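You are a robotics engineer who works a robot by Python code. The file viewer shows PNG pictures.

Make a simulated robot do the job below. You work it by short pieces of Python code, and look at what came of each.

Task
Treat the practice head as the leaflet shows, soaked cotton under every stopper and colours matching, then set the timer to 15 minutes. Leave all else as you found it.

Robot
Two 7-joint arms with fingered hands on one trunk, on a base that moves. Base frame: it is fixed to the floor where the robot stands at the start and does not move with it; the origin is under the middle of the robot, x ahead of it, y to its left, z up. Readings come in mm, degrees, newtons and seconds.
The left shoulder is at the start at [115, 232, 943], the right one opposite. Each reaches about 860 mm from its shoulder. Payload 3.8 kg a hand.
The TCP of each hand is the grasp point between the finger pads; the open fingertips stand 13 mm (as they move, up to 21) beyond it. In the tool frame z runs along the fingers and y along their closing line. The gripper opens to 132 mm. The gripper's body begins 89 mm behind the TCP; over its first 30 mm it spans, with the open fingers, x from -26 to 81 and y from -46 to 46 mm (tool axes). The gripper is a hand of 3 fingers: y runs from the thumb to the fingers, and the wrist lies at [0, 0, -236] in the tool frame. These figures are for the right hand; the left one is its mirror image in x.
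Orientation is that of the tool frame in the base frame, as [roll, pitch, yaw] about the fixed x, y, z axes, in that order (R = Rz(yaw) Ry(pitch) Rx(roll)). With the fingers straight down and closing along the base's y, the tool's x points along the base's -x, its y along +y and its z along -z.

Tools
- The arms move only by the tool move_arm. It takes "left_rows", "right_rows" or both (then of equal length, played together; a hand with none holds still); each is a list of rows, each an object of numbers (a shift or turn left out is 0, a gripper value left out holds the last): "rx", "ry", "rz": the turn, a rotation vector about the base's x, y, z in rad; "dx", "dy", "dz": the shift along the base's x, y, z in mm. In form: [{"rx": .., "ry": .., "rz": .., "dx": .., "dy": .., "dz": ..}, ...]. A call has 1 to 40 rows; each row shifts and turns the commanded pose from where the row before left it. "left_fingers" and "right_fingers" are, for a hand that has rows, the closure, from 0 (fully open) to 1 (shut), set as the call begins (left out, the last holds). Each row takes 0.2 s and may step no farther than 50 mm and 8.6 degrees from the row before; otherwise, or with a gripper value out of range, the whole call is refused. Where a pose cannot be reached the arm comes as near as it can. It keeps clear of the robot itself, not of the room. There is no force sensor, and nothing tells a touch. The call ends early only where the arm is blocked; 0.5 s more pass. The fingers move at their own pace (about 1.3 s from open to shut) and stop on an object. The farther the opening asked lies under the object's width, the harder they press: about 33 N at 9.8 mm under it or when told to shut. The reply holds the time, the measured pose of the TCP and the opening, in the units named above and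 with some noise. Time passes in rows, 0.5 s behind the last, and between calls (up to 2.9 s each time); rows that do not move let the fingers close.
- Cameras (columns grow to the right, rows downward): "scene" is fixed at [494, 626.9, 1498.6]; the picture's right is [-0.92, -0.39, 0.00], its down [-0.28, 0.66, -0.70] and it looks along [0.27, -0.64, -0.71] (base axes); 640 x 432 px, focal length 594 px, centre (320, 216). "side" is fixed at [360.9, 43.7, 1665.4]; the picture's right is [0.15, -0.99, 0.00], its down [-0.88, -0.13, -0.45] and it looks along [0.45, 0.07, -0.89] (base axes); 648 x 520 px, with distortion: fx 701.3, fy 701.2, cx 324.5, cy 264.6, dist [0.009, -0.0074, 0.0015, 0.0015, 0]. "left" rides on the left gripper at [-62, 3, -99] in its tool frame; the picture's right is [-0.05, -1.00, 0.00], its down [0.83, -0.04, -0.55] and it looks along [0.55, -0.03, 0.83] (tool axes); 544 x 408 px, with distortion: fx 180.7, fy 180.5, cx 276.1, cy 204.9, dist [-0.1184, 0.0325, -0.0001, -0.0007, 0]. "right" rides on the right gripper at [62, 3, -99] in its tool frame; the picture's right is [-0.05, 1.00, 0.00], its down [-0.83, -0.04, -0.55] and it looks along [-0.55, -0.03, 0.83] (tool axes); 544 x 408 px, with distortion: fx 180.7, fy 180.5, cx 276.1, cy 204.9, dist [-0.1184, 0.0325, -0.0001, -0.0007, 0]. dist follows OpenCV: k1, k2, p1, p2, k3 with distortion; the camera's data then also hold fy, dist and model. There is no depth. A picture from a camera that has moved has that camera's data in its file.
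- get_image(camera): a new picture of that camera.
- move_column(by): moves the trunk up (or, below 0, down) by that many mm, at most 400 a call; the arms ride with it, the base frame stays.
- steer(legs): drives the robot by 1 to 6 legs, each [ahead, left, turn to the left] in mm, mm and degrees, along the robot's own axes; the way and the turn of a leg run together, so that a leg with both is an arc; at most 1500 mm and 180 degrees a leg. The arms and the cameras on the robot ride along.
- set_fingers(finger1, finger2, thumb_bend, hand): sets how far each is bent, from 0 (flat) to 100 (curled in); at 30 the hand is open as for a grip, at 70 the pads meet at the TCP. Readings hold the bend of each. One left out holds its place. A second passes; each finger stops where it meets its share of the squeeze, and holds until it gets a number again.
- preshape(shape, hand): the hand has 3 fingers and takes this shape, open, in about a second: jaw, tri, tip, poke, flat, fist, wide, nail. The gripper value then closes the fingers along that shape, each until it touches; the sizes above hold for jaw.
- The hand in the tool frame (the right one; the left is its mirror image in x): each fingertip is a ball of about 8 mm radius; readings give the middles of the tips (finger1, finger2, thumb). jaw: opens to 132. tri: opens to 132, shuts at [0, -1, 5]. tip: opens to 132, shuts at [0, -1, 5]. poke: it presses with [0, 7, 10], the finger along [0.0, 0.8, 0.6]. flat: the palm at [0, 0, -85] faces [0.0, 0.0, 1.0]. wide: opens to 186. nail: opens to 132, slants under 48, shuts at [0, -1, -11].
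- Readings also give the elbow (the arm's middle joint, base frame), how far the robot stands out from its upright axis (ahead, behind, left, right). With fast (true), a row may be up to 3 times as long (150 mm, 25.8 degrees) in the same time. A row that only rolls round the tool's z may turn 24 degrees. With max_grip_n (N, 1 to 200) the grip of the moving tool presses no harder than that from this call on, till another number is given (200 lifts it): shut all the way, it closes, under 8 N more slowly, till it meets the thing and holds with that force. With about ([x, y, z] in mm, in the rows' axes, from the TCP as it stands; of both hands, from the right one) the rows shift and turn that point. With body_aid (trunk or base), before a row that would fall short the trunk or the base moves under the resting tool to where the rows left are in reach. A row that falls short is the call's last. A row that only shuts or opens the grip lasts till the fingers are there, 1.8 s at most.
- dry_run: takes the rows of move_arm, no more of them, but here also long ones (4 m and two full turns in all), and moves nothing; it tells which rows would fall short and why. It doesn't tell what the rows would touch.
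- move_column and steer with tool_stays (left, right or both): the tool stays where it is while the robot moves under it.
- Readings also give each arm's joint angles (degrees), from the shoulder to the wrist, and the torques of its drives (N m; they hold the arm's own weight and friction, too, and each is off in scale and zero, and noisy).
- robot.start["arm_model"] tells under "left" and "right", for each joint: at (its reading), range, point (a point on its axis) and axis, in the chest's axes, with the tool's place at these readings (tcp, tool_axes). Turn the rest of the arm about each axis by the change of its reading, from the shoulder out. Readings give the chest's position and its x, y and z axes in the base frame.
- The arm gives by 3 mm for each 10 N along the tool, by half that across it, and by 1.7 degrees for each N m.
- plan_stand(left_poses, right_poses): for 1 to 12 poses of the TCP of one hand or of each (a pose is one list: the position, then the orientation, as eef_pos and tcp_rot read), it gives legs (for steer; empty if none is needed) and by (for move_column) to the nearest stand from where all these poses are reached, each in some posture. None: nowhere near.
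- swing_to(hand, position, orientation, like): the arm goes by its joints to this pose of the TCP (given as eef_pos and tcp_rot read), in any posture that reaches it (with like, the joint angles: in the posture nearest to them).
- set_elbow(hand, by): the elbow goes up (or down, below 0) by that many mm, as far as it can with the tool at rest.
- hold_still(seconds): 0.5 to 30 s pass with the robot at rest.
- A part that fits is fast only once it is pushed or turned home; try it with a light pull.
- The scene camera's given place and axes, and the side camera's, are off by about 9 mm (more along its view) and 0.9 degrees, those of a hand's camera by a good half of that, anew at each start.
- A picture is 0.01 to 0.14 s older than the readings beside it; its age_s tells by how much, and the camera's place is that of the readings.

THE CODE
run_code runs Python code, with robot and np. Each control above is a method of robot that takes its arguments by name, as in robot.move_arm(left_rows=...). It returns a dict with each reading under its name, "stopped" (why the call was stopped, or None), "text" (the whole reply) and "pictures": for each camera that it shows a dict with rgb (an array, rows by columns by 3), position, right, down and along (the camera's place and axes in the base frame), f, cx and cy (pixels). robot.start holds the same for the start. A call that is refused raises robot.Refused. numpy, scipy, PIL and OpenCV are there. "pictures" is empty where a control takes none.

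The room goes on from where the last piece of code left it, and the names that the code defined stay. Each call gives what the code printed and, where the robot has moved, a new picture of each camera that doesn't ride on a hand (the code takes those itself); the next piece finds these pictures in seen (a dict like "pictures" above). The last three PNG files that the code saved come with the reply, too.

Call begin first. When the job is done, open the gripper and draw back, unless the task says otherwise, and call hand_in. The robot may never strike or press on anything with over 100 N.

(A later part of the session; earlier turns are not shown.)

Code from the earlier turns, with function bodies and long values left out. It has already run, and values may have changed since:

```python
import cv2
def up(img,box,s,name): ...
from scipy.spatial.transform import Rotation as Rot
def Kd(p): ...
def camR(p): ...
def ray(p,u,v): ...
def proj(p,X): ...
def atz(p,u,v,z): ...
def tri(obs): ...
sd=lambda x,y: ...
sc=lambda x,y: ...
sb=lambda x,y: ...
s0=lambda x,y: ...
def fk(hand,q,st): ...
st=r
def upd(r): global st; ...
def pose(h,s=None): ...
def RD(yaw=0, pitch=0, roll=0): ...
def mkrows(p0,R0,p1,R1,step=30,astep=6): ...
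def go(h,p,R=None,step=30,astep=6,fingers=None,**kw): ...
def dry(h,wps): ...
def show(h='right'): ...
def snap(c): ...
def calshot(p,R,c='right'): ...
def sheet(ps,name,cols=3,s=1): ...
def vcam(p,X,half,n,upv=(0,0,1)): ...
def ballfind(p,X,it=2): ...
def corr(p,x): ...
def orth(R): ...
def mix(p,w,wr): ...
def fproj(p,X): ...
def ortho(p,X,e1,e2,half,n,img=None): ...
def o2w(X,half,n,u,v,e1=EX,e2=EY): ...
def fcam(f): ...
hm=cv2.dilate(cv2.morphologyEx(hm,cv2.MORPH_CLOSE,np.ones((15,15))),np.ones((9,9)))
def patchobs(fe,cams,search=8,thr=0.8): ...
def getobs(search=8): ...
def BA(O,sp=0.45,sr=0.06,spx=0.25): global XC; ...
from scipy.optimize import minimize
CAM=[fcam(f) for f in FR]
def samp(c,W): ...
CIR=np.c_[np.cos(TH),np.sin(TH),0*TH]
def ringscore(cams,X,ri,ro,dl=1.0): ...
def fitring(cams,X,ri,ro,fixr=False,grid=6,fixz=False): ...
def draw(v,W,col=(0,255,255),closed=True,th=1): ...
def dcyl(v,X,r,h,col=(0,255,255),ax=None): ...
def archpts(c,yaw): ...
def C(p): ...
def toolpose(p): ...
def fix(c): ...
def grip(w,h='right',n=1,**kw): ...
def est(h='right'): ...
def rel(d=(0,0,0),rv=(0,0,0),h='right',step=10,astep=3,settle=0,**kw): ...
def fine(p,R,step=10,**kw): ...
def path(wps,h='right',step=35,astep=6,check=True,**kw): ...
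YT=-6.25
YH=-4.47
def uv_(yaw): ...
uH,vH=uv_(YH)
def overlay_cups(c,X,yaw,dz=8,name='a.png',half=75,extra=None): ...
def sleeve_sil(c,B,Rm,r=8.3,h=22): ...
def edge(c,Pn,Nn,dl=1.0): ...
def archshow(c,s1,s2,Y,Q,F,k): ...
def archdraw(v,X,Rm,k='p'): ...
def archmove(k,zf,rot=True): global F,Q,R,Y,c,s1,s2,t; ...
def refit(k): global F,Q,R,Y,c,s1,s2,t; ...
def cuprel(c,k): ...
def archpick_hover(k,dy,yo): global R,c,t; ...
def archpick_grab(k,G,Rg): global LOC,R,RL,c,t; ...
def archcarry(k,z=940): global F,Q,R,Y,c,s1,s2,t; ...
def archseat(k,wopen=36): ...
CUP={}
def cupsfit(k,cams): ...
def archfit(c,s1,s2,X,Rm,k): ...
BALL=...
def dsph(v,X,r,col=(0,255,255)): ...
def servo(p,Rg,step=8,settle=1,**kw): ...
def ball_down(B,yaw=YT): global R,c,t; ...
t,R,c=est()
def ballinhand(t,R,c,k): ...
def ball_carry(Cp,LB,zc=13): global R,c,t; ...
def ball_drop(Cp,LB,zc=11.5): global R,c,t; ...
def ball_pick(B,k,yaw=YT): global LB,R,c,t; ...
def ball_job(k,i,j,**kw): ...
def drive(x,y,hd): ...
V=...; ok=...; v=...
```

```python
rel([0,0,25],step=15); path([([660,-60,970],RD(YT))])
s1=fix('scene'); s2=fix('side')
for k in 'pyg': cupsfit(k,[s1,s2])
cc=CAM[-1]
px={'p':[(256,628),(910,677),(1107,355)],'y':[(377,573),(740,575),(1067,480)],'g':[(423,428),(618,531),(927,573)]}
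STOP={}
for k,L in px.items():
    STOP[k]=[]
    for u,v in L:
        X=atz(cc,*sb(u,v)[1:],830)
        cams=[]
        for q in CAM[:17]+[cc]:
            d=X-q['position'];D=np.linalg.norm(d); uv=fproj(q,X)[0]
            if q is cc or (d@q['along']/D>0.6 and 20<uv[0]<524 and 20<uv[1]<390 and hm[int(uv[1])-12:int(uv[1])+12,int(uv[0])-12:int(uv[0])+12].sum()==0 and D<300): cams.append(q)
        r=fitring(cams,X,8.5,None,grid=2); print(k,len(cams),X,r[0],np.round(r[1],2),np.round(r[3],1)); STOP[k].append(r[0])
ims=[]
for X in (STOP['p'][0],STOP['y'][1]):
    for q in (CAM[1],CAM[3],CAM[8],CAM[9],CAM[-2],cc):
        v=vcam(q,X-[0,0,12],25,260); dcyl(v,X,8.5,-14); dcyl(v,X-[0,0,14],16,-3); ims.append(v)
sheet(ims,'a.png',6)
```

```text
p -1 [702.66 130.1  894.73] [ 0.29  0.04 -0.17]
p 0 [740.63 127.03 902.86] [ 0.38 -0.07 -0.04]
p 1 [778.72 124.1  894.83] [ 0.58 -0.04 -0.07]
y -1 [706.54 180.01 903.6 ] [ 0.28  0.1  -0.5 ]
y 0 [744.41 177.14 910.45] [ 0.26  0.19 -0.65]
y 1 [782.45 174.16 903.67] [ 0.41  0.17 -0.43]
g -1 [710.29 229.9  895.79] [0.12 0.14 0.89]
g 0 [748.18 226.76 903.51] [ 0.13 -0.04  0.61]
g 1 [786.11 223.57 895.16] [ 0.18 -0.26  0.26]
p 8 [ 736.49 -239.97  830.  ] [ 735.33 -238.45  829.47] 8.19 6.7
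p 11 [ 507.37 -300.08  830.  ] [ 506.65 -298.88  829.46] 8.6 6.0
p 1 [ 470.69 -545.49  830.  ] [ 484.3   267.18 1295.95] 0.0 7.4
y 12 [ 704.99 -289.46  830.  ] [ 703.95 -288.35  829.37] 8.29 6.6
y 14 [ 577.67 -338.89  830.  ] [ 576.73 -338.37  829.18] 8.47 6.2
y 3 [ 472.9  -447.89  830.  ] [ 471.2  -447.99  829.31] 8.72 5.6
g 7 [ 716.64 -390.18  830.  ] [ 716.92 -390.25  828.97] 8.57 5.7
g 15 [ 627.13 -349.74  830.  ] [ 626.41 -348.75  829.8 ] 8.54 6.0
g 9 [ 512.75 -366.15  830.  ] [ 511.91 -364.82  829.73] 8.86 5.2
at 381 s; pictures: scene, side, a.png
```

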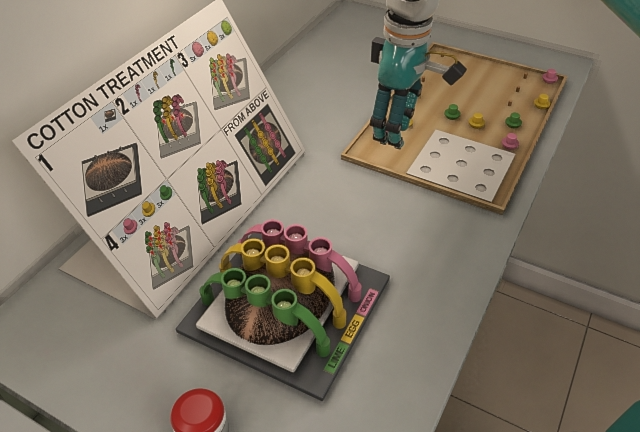

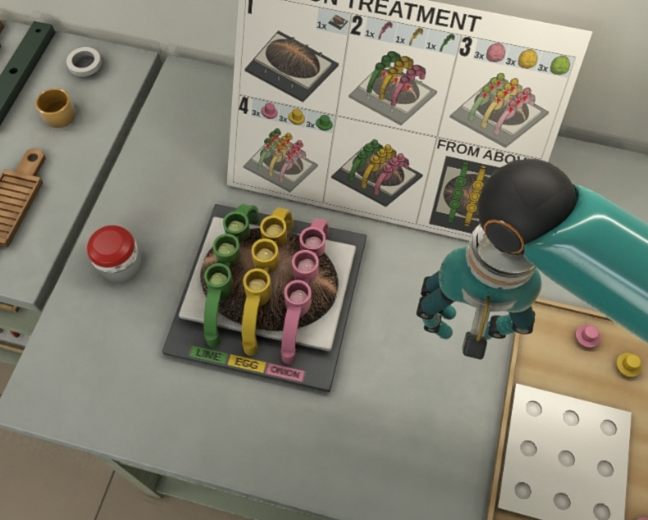

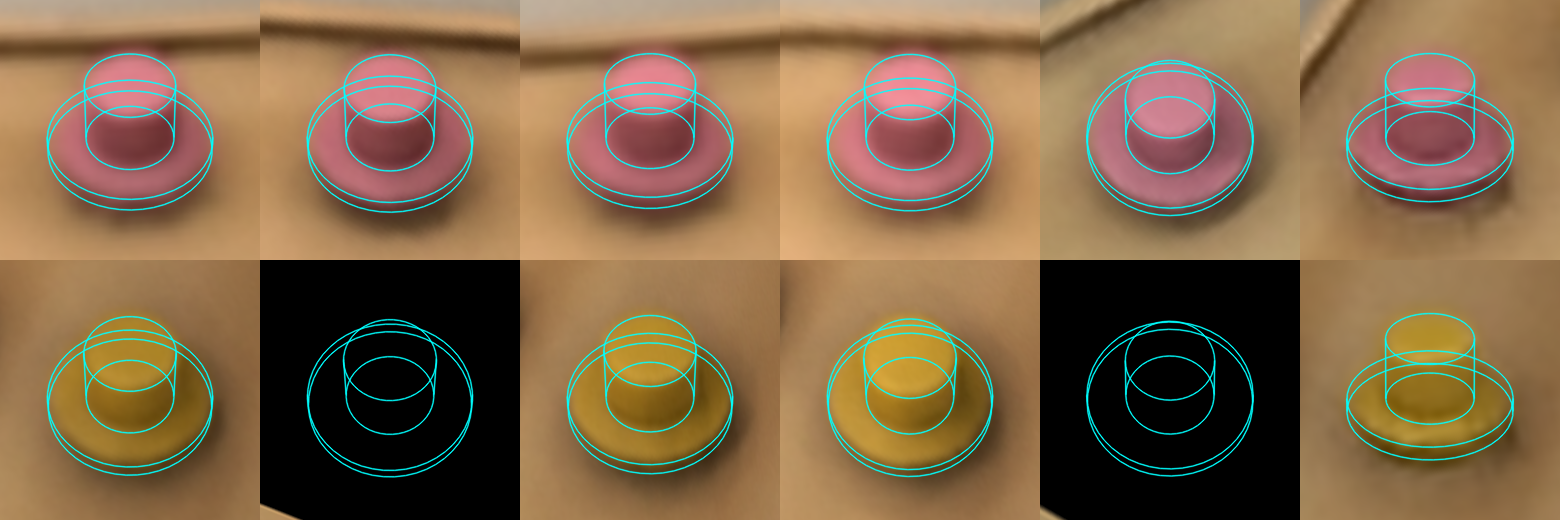

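```python
STOP['p'][2]=np.array([469.9,-544.5,829.4])
for k in STOP:
    for X in STOP[k]: X[2]=829.4
def dstop(v,X,Rm=None,col=(0,255,255)):
    Rm=np.eye(3) if Rm is None else Rm
    dcyl(v,X,8.6,0,col,Rm); dcyl(v,X-14*Rm[:,2],16,0,col,Rm)
def stopfind(c,X,grid=3):
    # xy of a standing stopper: knob top + near half of the flange
    w=np.asarray(c['position'])-X; w[2]=0; w/=np.linalg.norm(w); near=CIR[(CIR@w)>-0.25]
    def f(x):
        Y=X+[x[0],x[1],0]; return -(edge(c,Y+8.5*CIR,CIR)+0.7*edge(c,Y-[0,0,15]+16*near,near))
    x0=min(((f([a,b]),a,b) for a in np.arange(-grid,grid+.1,1) for b in np.arange(-grid,grid+.1,1)))[1:]
    r=minimize(f,x0,method='Nelder-Mead',options=dict(initial_simplex=np.r_[[x0],x0+np.eye(2)*.5],xatol=.03,fatol=1e-3))
    return np.r_[r.x,0]
def stop_down(S,yaw=YT,via=True):
    global t,R,c
    Rg=RD(yaw); _,vg=uv_(yaw); G=S-2.6*vg+[0,0,0.8]
    grip(23)
    p0=pose('right')[0]
    path(([([670,-60,965],Rg)] if p0[1]>0 else [])+[(G+[0,0,60],Rg),(G+[0,0,32],Rg)])
    for dz,stp in((20,8),(7,6),(0,3)):
        t,R,c=est(); d=stopfind(c,S); 
        if np.linalg.norm(d)>3.5: print('odd find',d); d*=0
        rel(G+d+[0,0,dz]-t,np.degrees((Rg*R.inv()).as_rotvec()),step=stp,settle=1)
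    t,R,c=est(); d=stopfind(c,S); print('find',d,'err',t-G-d,np.degrees((R*Rg.inv()).as_rotvec()))
    v=vcam(c,S-[0,0,8],40,500); dstop(v,S+d); return v
S=STOP['p'][0]; v0=stop_down(S)
sheet([v0,vcam(fix('scene'),S,50,500),vcam(fix('side'),S,50,500)],'a.png',3)
```

```text
find [ 0.04 -0.46  0.  ] err [-0.08  0.08  0.01] [0.19 0.27 0.37]
at 386 s; pictures: scene, side, a.png
```

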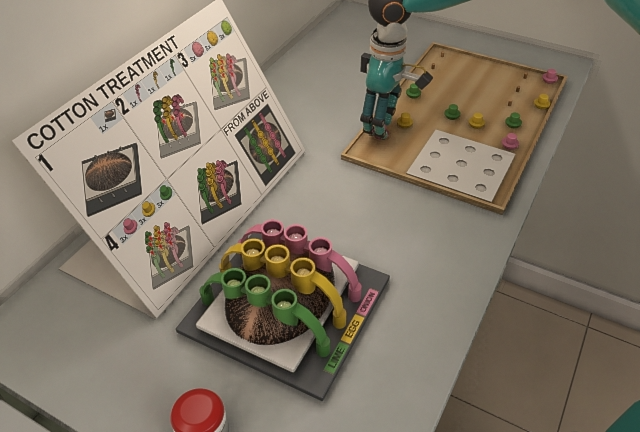

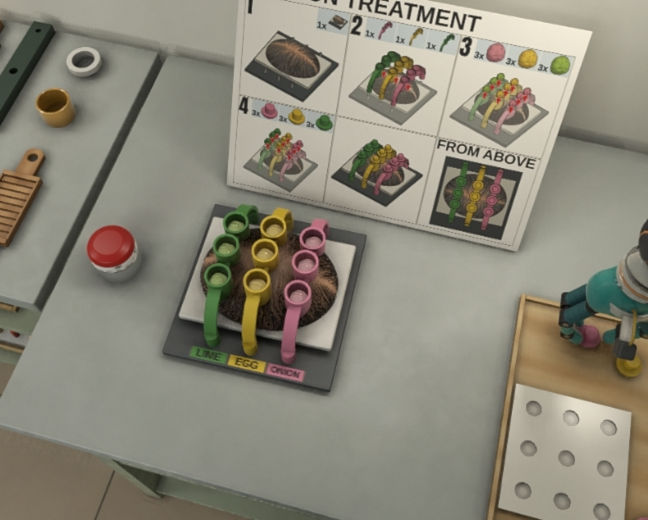

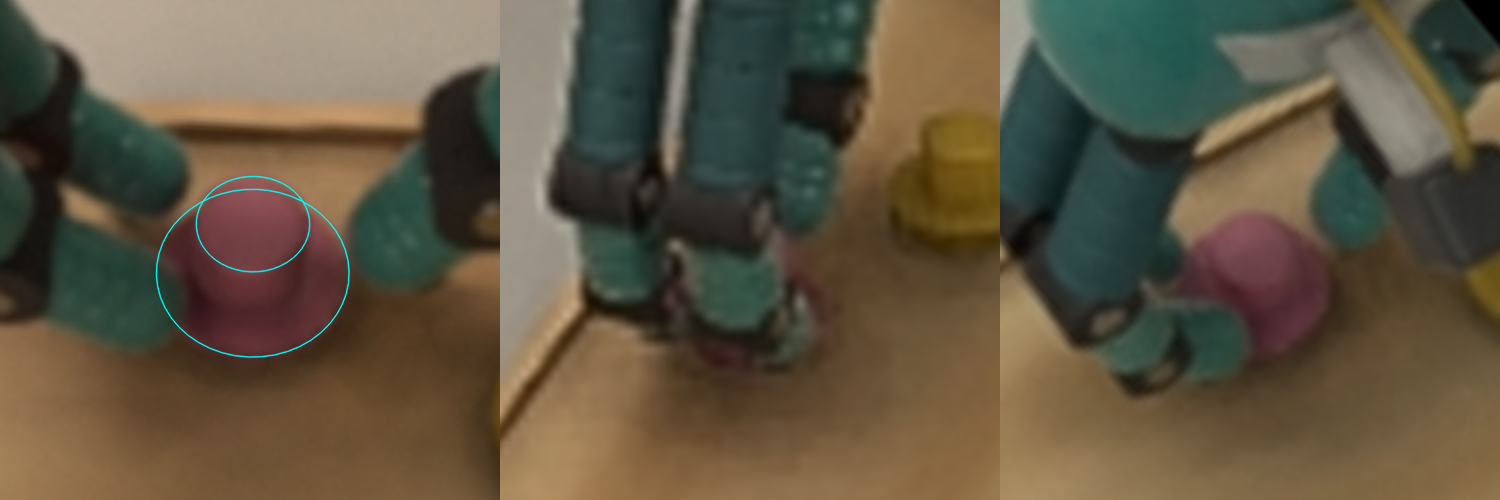

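```python
def stopinhand(t,R,c,L0=(0,3,0.8)):
    # knob-top centre and axis, in the tool frame
    Rm=R.as_matrix(); a=np.radians(np.linspace(-25,100,26))
    nearl=np.c_[np.cos(a),-np.sin(a),0*a]
    def un(x):
        Q=Rm@Rot.from_rotvec(np.radians([x[3],x[4],0])).as_matrix(); return t+Rm@x[:3],Q
    def f(x):
        Y,Q=un(x); cr=CIR@Q.T; nr=nearl@Q.T
        return -(edge(c,Y+8.5*cr,cr)+edge(c,Y+15.3*Q[:,2]+16*nr,nr))+0.5*(x[0]-0.3)**2+0.01*(x[3]**2+x[4]**2)+0.03*(x[2]-L0[2])**2
    x0=min(((f(np.array([L0[0],L0[1]+a_,L0[2]+b_,0,0])),L0[0],L0[1]+a_,L0[2]+b_,0,0) for a_ in np.arange(-3,3.1,1) for b_ in np.arange(-3,3.1,1)))[1:]
    x0=np.array(x0,float)
    r=minimize(f,x0,method='Nelder-Mead',options=dict(initial_simplex=np.r_[[x0],x0+np.diag([.5,.5,.5,1.5,1.5])],xatol=.03,fatol=1e-3,maxiter=800))
    print('stopper in hand',r.x,round(r.fun,1)); return r.x
def stoppose(t,R,x):
    Q=R.as_matrix()@Rot.from_rotvec(np.radians([x[3],x[4],0])).as_matrix()@np.diag([1,-1,-1.]); return t+R.apply(x[:3]),Q
def stop_grab():
    global t,R,c,XS
    grip(0,max_grip_n=8); upd(robot.hold_still(seconds=0.6)); print('closed',st['right_gripper_width'],st['right_fingertips'])
    rel([0,0,24],step=8,settle=1); t,R,c=est(); print(st['right_gripper_width'])
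    XS=stopinhand(t,R,c); Y,Q=stoppose(t,R,XS); v=vcam(c,Y-[0,0,8],40,500); dstop(v,Y,Q); return v
v1=stop_grab(); Y,Q=stoppose(t,R,XS)
vs=[vcam(fix(q),Y-[0,0,10],40,500) for q in('scene','side')]
for v in vs: dstop(v,Y,Q)
sheet([v1]+vs,'a.png',3)
```

```text
closed 9.7 [[12.0, 11.4, 4.9], [-11.2, 11.3, 4.6], [0.4, -13.7, 3.1]]
9.6
stopper in hand [ 0.02  2.39  0.27  1.81 -4.29] -13.6
at 389 s; pictures: scene, side, a.png
```

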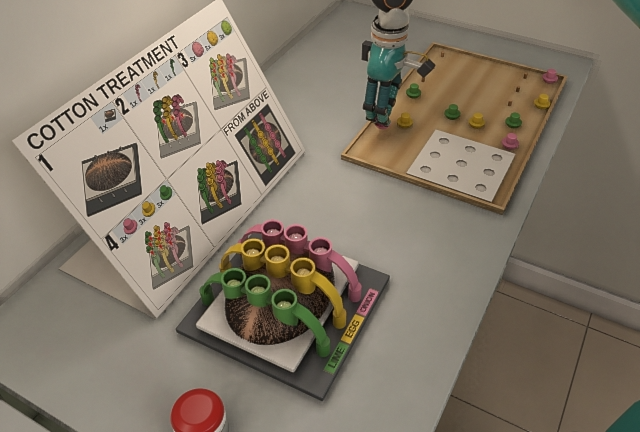

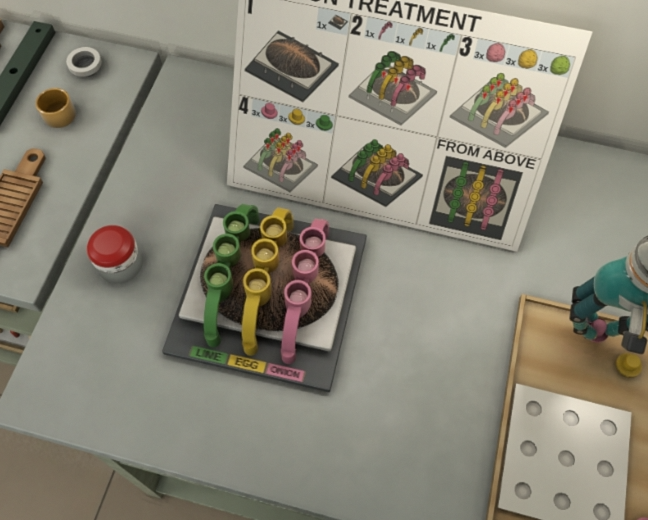

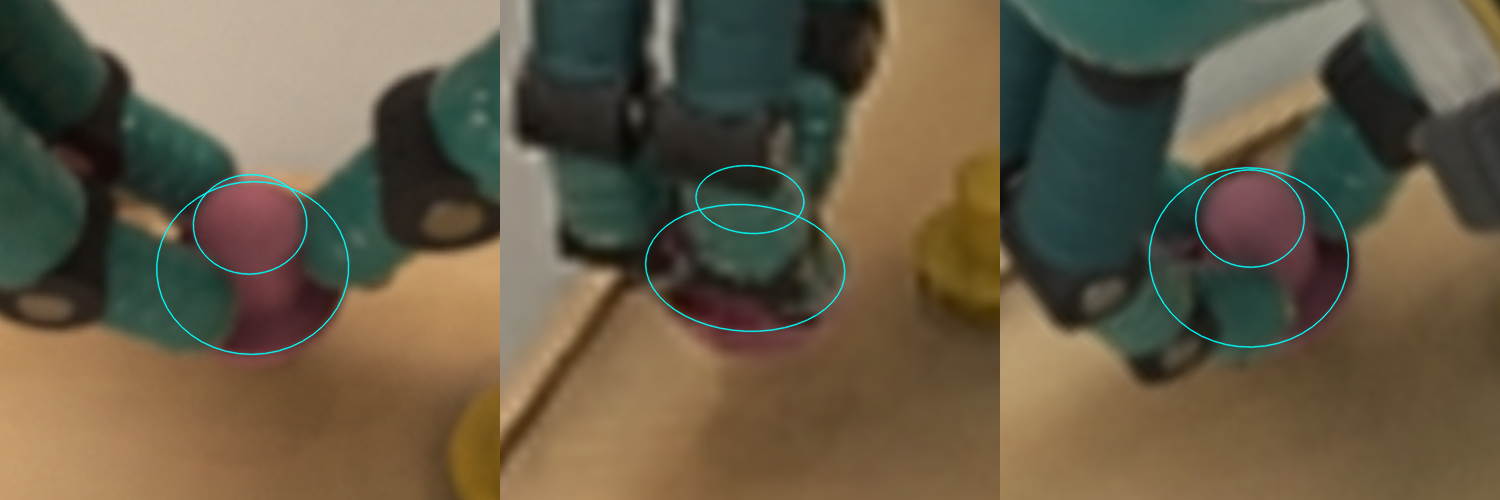

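```python
path([(np.r_[pose('right')[0][:2],880],RD(YT)),([690,-30,880],RD(YH))]); upd(robot.hold_still(seconds=0.5))
t,R,c=est(); XS=stopinhand(t,R,c); Y,Q=stoppose(t,R,np.array([0.4,2.4,0.8,0,0]))
vs=[vcam(q,Y-[0,0,10],30,530) for q in(c,fix('scene'),fix('side'))]
raw=[v['rgb'].copy() for v in vs]
for v in vs: dstop(v,Y,Q); dcyl(v,Y-[0,0,17],16,0)
sheet(raw+vs,'a.png',3)
```

```text
stopper in hand [ 0.23  2.49  0.12 -0.57  0.59] -20.5
at 392 s; pictures: scene, side, a.png
```

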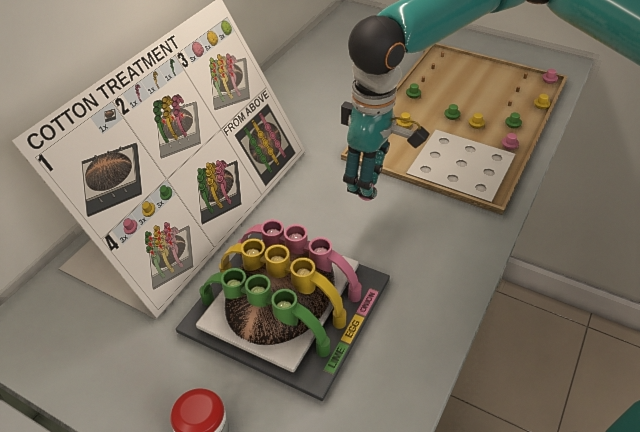

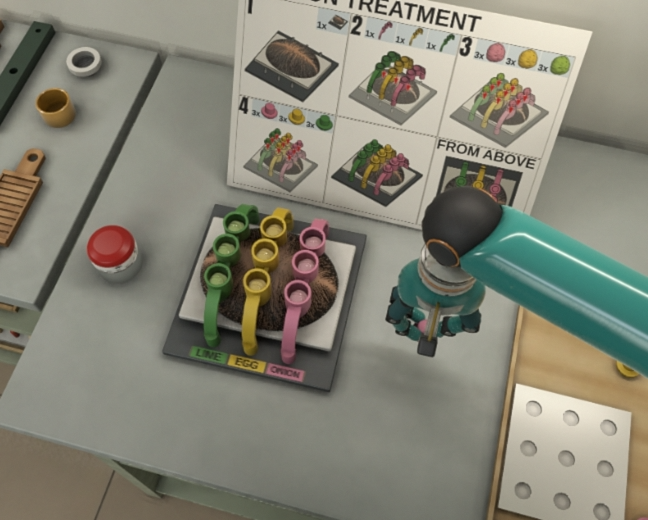

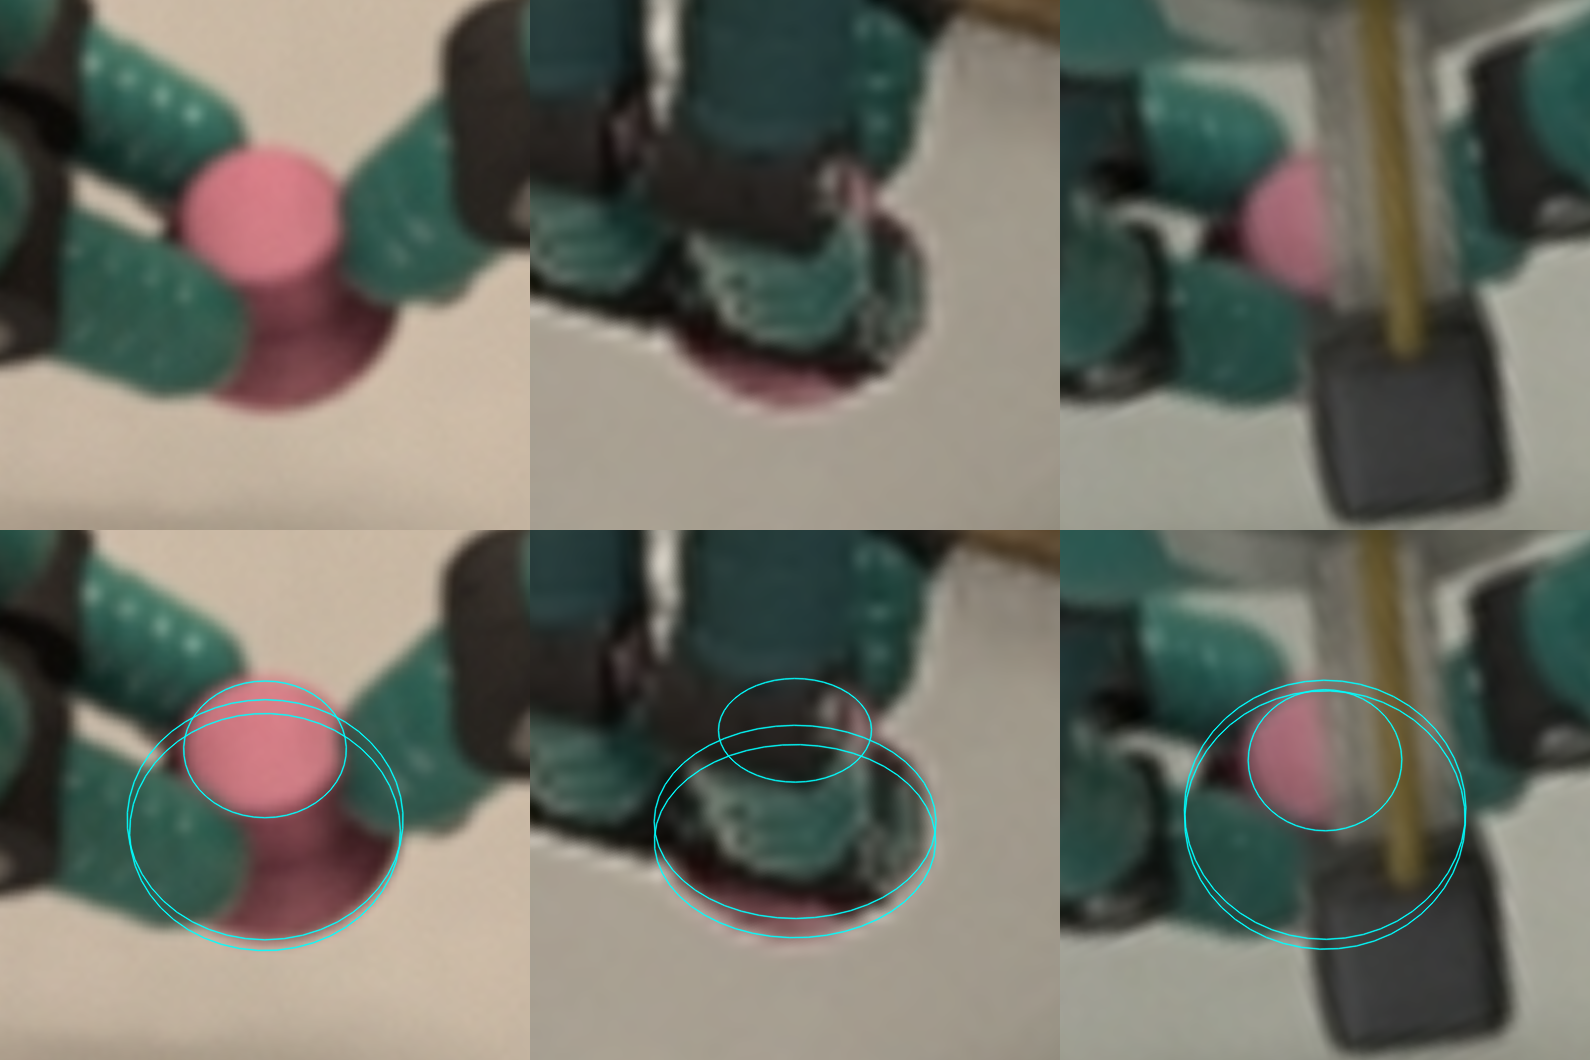

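```python
def handmask(c,t,R,XS):
    im=c['rgb'].astype(float); m=((im[...,0]<im[...,1]*0.9)&(im[...,2]>im[...,0]*1.05))|(im.sum(2)<170)
    m=m.astype(np.uint8); m[:150]=0; m=cv2.morphologyEx(m,cv2.MORPH_CLOSE,np.ones((5,5)))
    Y,Q=stoppose(t,R,XS)
    for W in (Y+9*CIR@Q.T,Y-15*Q[:,2]+16.3*CIR@Q.T,Y-22.5*Q[:,2]+12*CIR@Q.T): cv2.fillConvexPoly(m,cv2.convexHull(np.round(fproj(c,W)).astype(np.int32)),1)
    return cv2.dilate(m,np.ones((5,5)))
PLACED=set()
def rimoff(c,k,j,mask):
    Pn=[];Nn=[]
    for jj in range(3):
        X=CUP[k][jj]
        if (k,jj) in PLACED: continue
        for r in (12.6,16.3):
            cr=CIR
            if r>13 :
                cr=CIR[np.abs(CIR@vH)>0.3] if jj!=j else CIR
            Pn.append(X+r*cr); Nn.append(cr)
    Pn=np.concatenate(Pn);Nn=np.concatenate(Nn)
    uv=np.round(fproj(c,Pn)).astype(int); ok=(uv[:,0]>2)&(uv[:,0]<541)&(uv[:,1]>2)&(uv[:,1]<405)
    ok[ok]=mask[uv[ok,1],uv[ok,0]]==0
    Pn,Nn=Pn[ok],Nn[ok]
    if len(Pn)<14: print('few rim points'); return np.zeros(3),Pn
    f=lambda x:-edge(c,Pn+[x[0],x[1],0],Nn,0.9)+0.05*(x[0]**2+x[1]**2)
    x0=np.array(min(((f([a,b]),a,b) for a in np.arange(-2,2.1,1) for b in np.arange(-2,2.1,1)))[1:])
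    r=minimize(f,x0,method='Nelder-Mead',options=dict(initial_simplex=np.r_[[x0],x0+np.eye(2)*.5],xatol=.03,fatol=1e-3))
    return np.r_[r.x,0],Pn+np.r_[r.x,0]
def stop_state(k,j):
    global t,R,c
    t,R,c=est(); d,Pn=rimoff(c,k,j,HM); Y,Q=stoppose(t,R,XS); plug=Y-22.5*Q[:,2]
    e=plug-(CUP[k][j]+d); print('rimoff',d,len(Pn),'plug-rim',e,'tilt',np.degrees(Q[:2,2])); return e,Q,Pn
def stop_hover(k,j):
    global t,R,c
    Rp=RD(YH); Cp=CUP[k][j]; T=Cp+[0,0,22.5]-Rp.apply(XS[:3])
    p0=pose('right')[0]
    path([(np.r_[p0[:2],965],Rp),(np.r_[T[:2],965],Rp)])
    servo(T+[0,0,18],Rp)
    for gap in (8,3):
        e,Q,Pn=stop_state(k,j); rel(np.array([0,0,gap])-e,np.degrees((Rp*R.inv()).as_rotvec()),step=5,settle=1)
    for it in range(3):
        e,Q,Pn=stop_state(k,j)
        if np.hypot(*e[:2])<0.6 or it==2: break
        rel((np.array([0,0,3])-e)*[.8,.8,.5],settle=1)
    Y,Q=stoppose(t,R,XS)
    vs=[vcam(q,Cp+[0,0,8],45,500) for q in (c,fix('scene'),fix('side'))]
    for v in vs: dstop(v,Y,Q); dcyl(v,Cp,16.3,0,(255,255,0))
    for u in fproj(vs[0],Pn): cv2.circle(vs[0]['rgb'],(int(u[0]),int(u[1])),2,(255,255,255),-1)
    return e,vs
XS[3:]*=0.5
HM=handmask(c,t,R,XS)
e,vs=stop_hover('p',2); sheet(vs,'a.png',3)
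```

```text
rimoff [0.54 0.14 0.  ] 214 plug-rim [-0.66 -0.08 16.85] tilt [-0.09 -0.54]
rimoff [-0.27  0.45  0.  ] 201 plug-rim [0.03 0.49 7.92] tilt [ 0.38 -0.3 ]
rimoff [ 0.5  -0.15  0.  ] 190 plug-rim [0.09 0.15 1.9 ] tilt [ 0.31 -0.3 ]
at 397 s; pictures: scene, side, a.png
```

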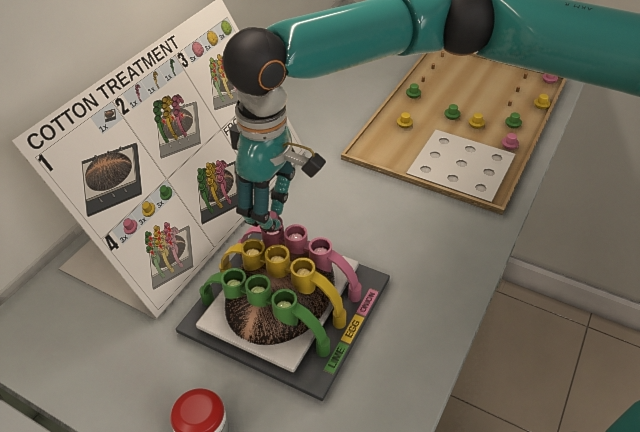

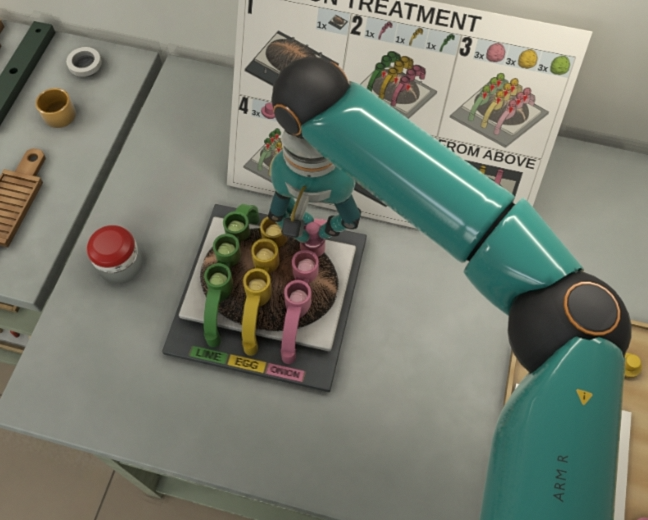

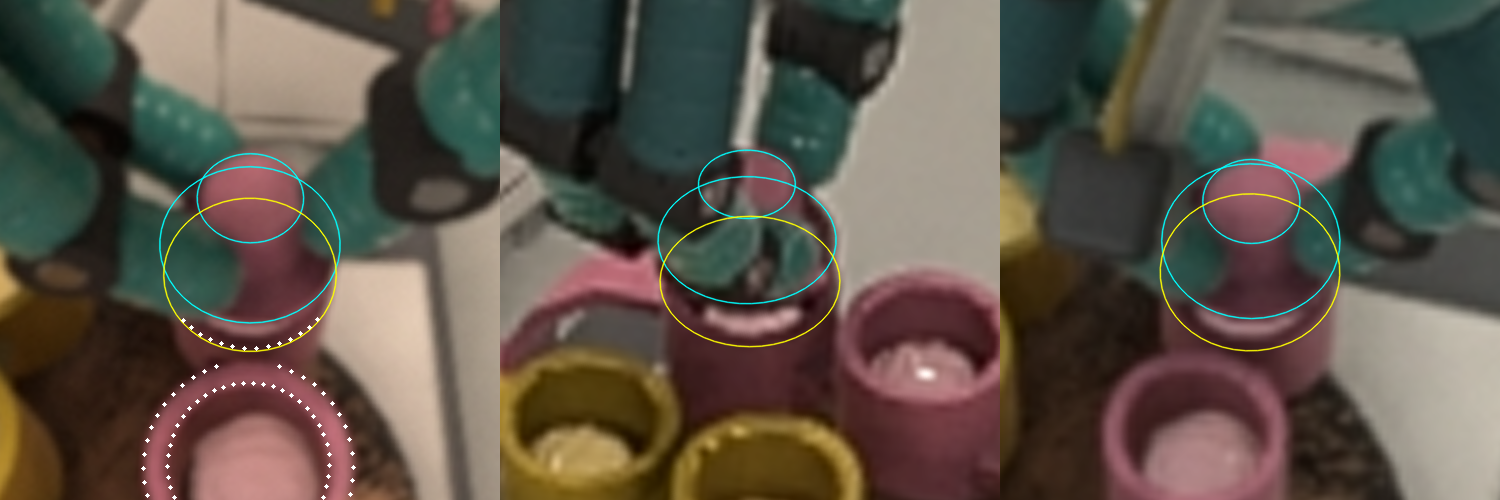

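```python
for dz in (3,2.5,2,2,2):
    rel([0,0,-dz],step=1.5,settle=2); e,Q,Pn=stop_state('p',2); print('   ',st['right_joint torques'],st['right_gripper_width'])
x2=stopinhand(t,R,c,XS[:3])
Y,Q=stoppose(t,R,XS); Cp=CUP['p'][2]
vs=[vcam(q,Cp+[0,0,8],45,500) for q in (c,fix('scene'),fix('side'))]
for v in vs: dstop(v,Y,Q)
sheet(vs,'a.png',3)
```

```text
rimoff [0.26 0.65 0.  ] 188 plug-rim [-0.17  0.17  0.93] tilt [ 0.33 -0.32]
    [17.7, 5.42, 6.01, 0.42, 0.17, 0.13, 0.03] 8.7
rimoff [0.21 0.29 0.  ] 185 plug-rim [-0.18  0.63 -1.33] tilt [ 0.24 -0.3 ]
    [17.54, 6.12, 5.93, 0.44, 0.12, 0.14, 0.02] 8.7
rimoff [-0.24 -0.02  0.  ] 176 plug-rim [-0.79  0.56 -3.81] tilt [ 0.31 -0.35]
    [17.58, 5.72, 5.53, 0.28, 0.12, 0.12, 0.02] 9.8
rimoff [-0.27  1.04  0.  ] 176 plug-rim [-0.61  0.54 -4.61] tilt [ 0.31 -0.37]
    [16.03, 5.75, 4.93, 0.34, 0.24, -0.02, 0.04] 10.2
rimoff [-0.3  0.8  0. ] 176 plug-rim [-0.63  0.46 -4.97] tilt [ 0.22 -0.46]
    [14.44, 5.39, 3.99, 0.33, 0.26, -0.11, 0.03] 10.3
stopper in hand [ 0.1   2.12 -1.42 -0.99 -1.05] -14.0
at 401 s; pictures: scene, side, a.png
```

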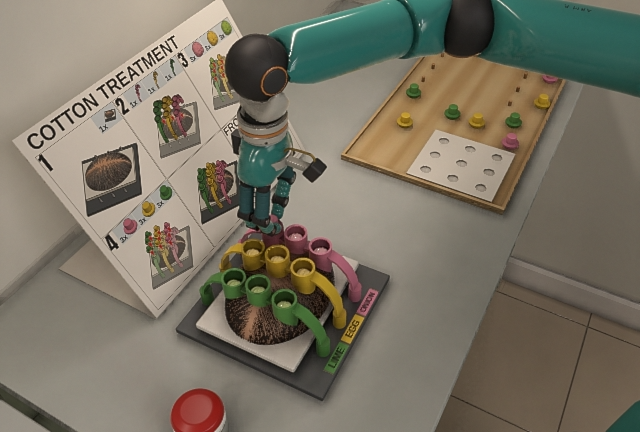

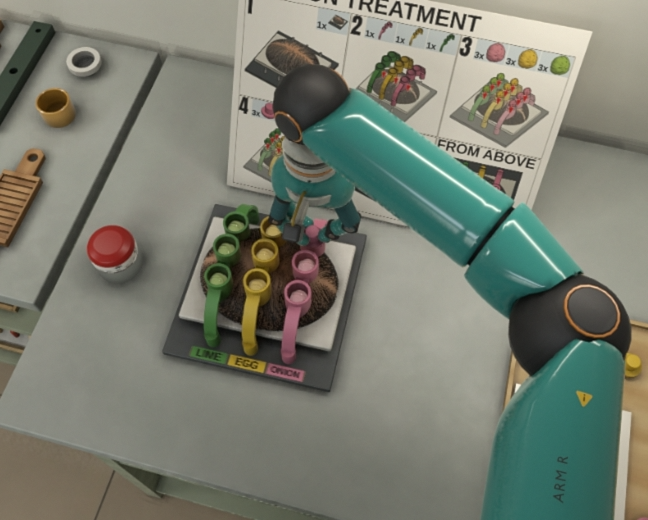

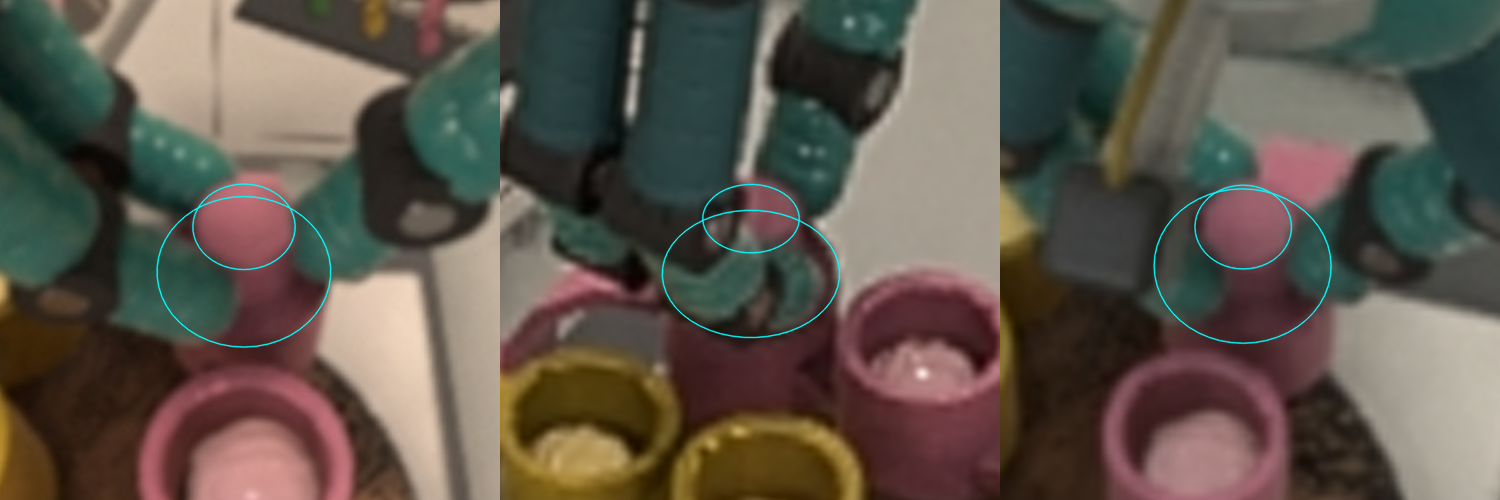

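```python
rel([0,0,3],step=1.5); grip(22,n=3); rel([0,0,45],step=10); 
def sideview_pink():
    grip(132)
    path([(np.r_[pose('right')[0][:2],985],RD(YH)),([735,20,985],RD(85)),([740,45,880],RD(85,-35))]); upd(robot.hold_still(seconds=0.5))
    return est()[2]
cl=sideview_pink(); print(cl['position'])
s1=fix('scene'); s2=fix('side')
r=fitring([s1,s2],Cp+[0,0,18],8.5,None,fixr=True,grid=2); print(r[0]-Cp)
vs=[vcam(q,Cp+[0,0,5],35,530) for q in (cl,s1,s2)]; raw=[v['rgb'].copy() for v in vs]
for v in vs: dstop(v,r[0]); dcyl(v,Cp,16.3,0,(255,255,0))
sheet(raw+vs,'a.png',3)
```

```text
[729.01 -68.97 926.84]
[-0.58 -0.44 18.57]
at 411 s; pictures: scene, side, a.png
```

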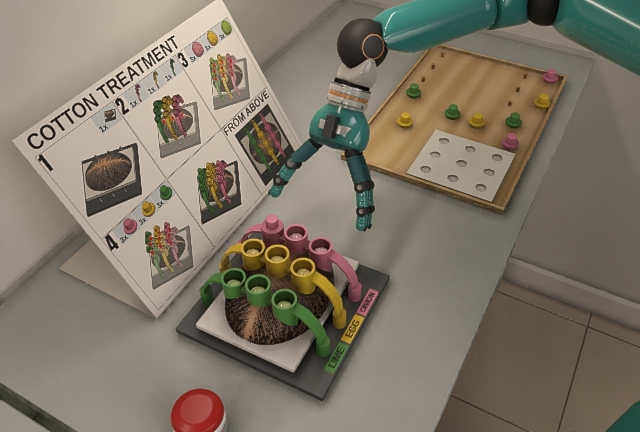

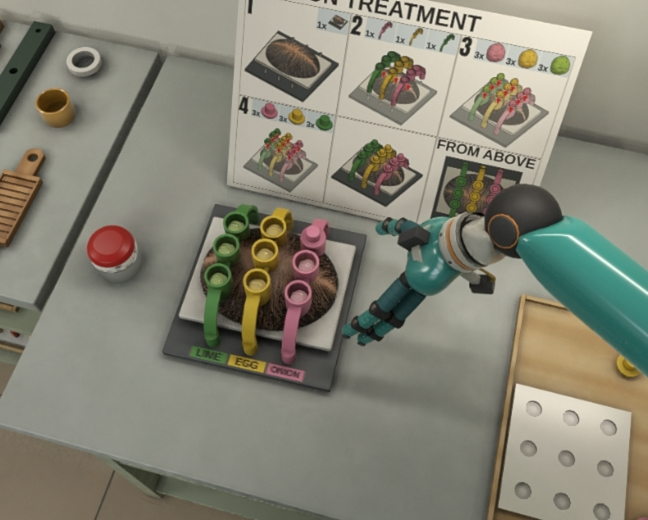

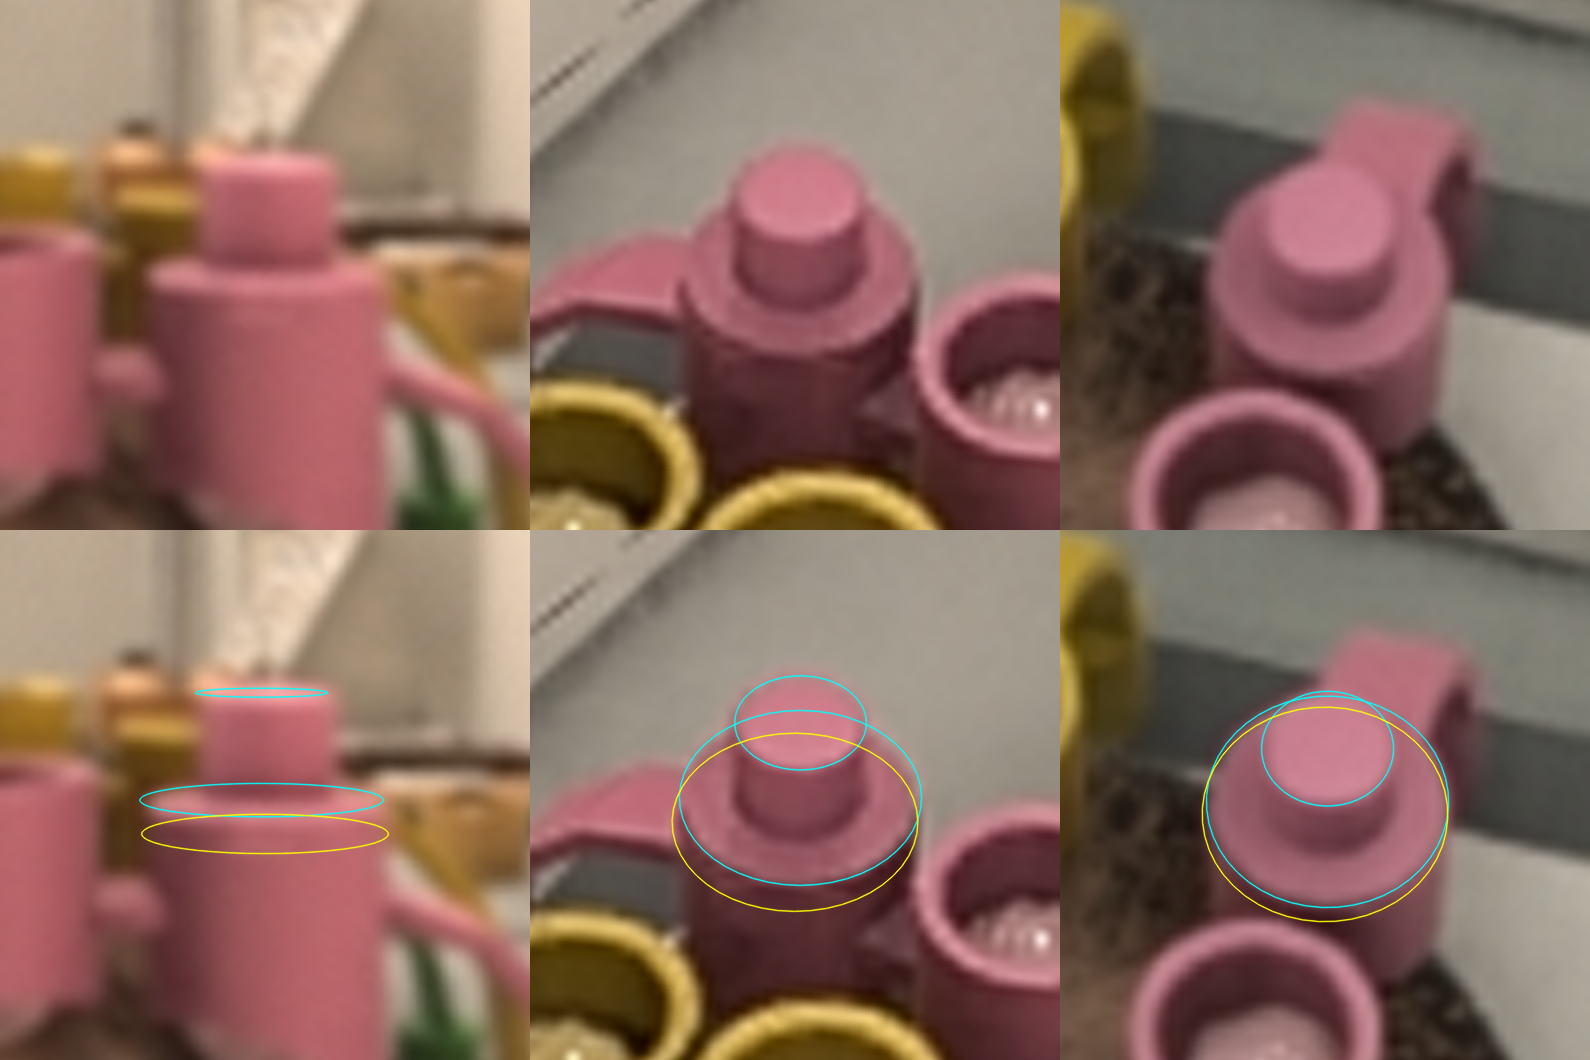

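```python
K0=r[0].copy(); before=(s1,s2)
path([([735,20,985],RD(85)),([740,60,985],RD(YH))]); grip(0,max_grip_n=30); upd(robot.hold_still(seconds=0.6)); print(st['right_fingertips'])
th=np.array([0,-8.7,4.]); Rp=RD(YH); T=K0+[0,0,8.5]-Rp.apply(th)
path([(T+[0,0,30],Rp)]); servo(T+[0,0,8],Rp); servo(T+[0,0,3],Rp,step=3)
for i in range(5):
    rel([0,0,-2],step=1,settle=1); t,R,c=est(); print(t-T,st['right_joint torques'],st['right_fingertips'][2])
v=[vcam(c,K0,35,500),vcam(fix('scene'),K0,35,500)]
rel([0,0,50],step=10); path([([690,-30,965],Rp)])
s1=fix('scene'); s2=fix('side')
r=fitring([s1,s2],K0,8.5,None,fixr=True,grid=0); print(r[0]-Cp, K0-Cp)
sheet(v+[vcam(s1,Cp+[0,0,5],35,500)],'a.png',3)
```

```text
[[12.1, 0.2, 3.7], [-11.1, 0.2, 3.4], [-0.1, -2.1, 0.8]]
[ 0.23 -0.51  0.37] [17.54, 5.42, 5.74, 0.53, 0.05, 0.19, 0.02] [-0.1, -2.1, 0.8]
[ 0.17 -0.15 -0.93] [16.07, 5.4, 4.6, 0.45, 0.12, 0.02, 0.06] [-0.1, -2.1, 0.8]
[ 0.04 -0.24 -1.67] [14.7, 5.66, 3.93, 0.01, -0.06, 0.1, 0.04] [-0.4, -0.4, 1.6]
[ 0.38  0.38 -1.63] [12.94, 4.63, 3.04, -0.13, -0.02, 0.14, 0.06] [-0.4, -0.4, 1.6]
[ 0.4   0.52 -1.84] [11.46, 3.91, 2.2, -0.21, -0.03, 0.24, 0.09] [-0.4, -0.4, 1.6]
[-0.7  -0.8  18.76] [-0.58 -0.44 18.57]
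at 436 s; pictures: scene, side, a.png
```

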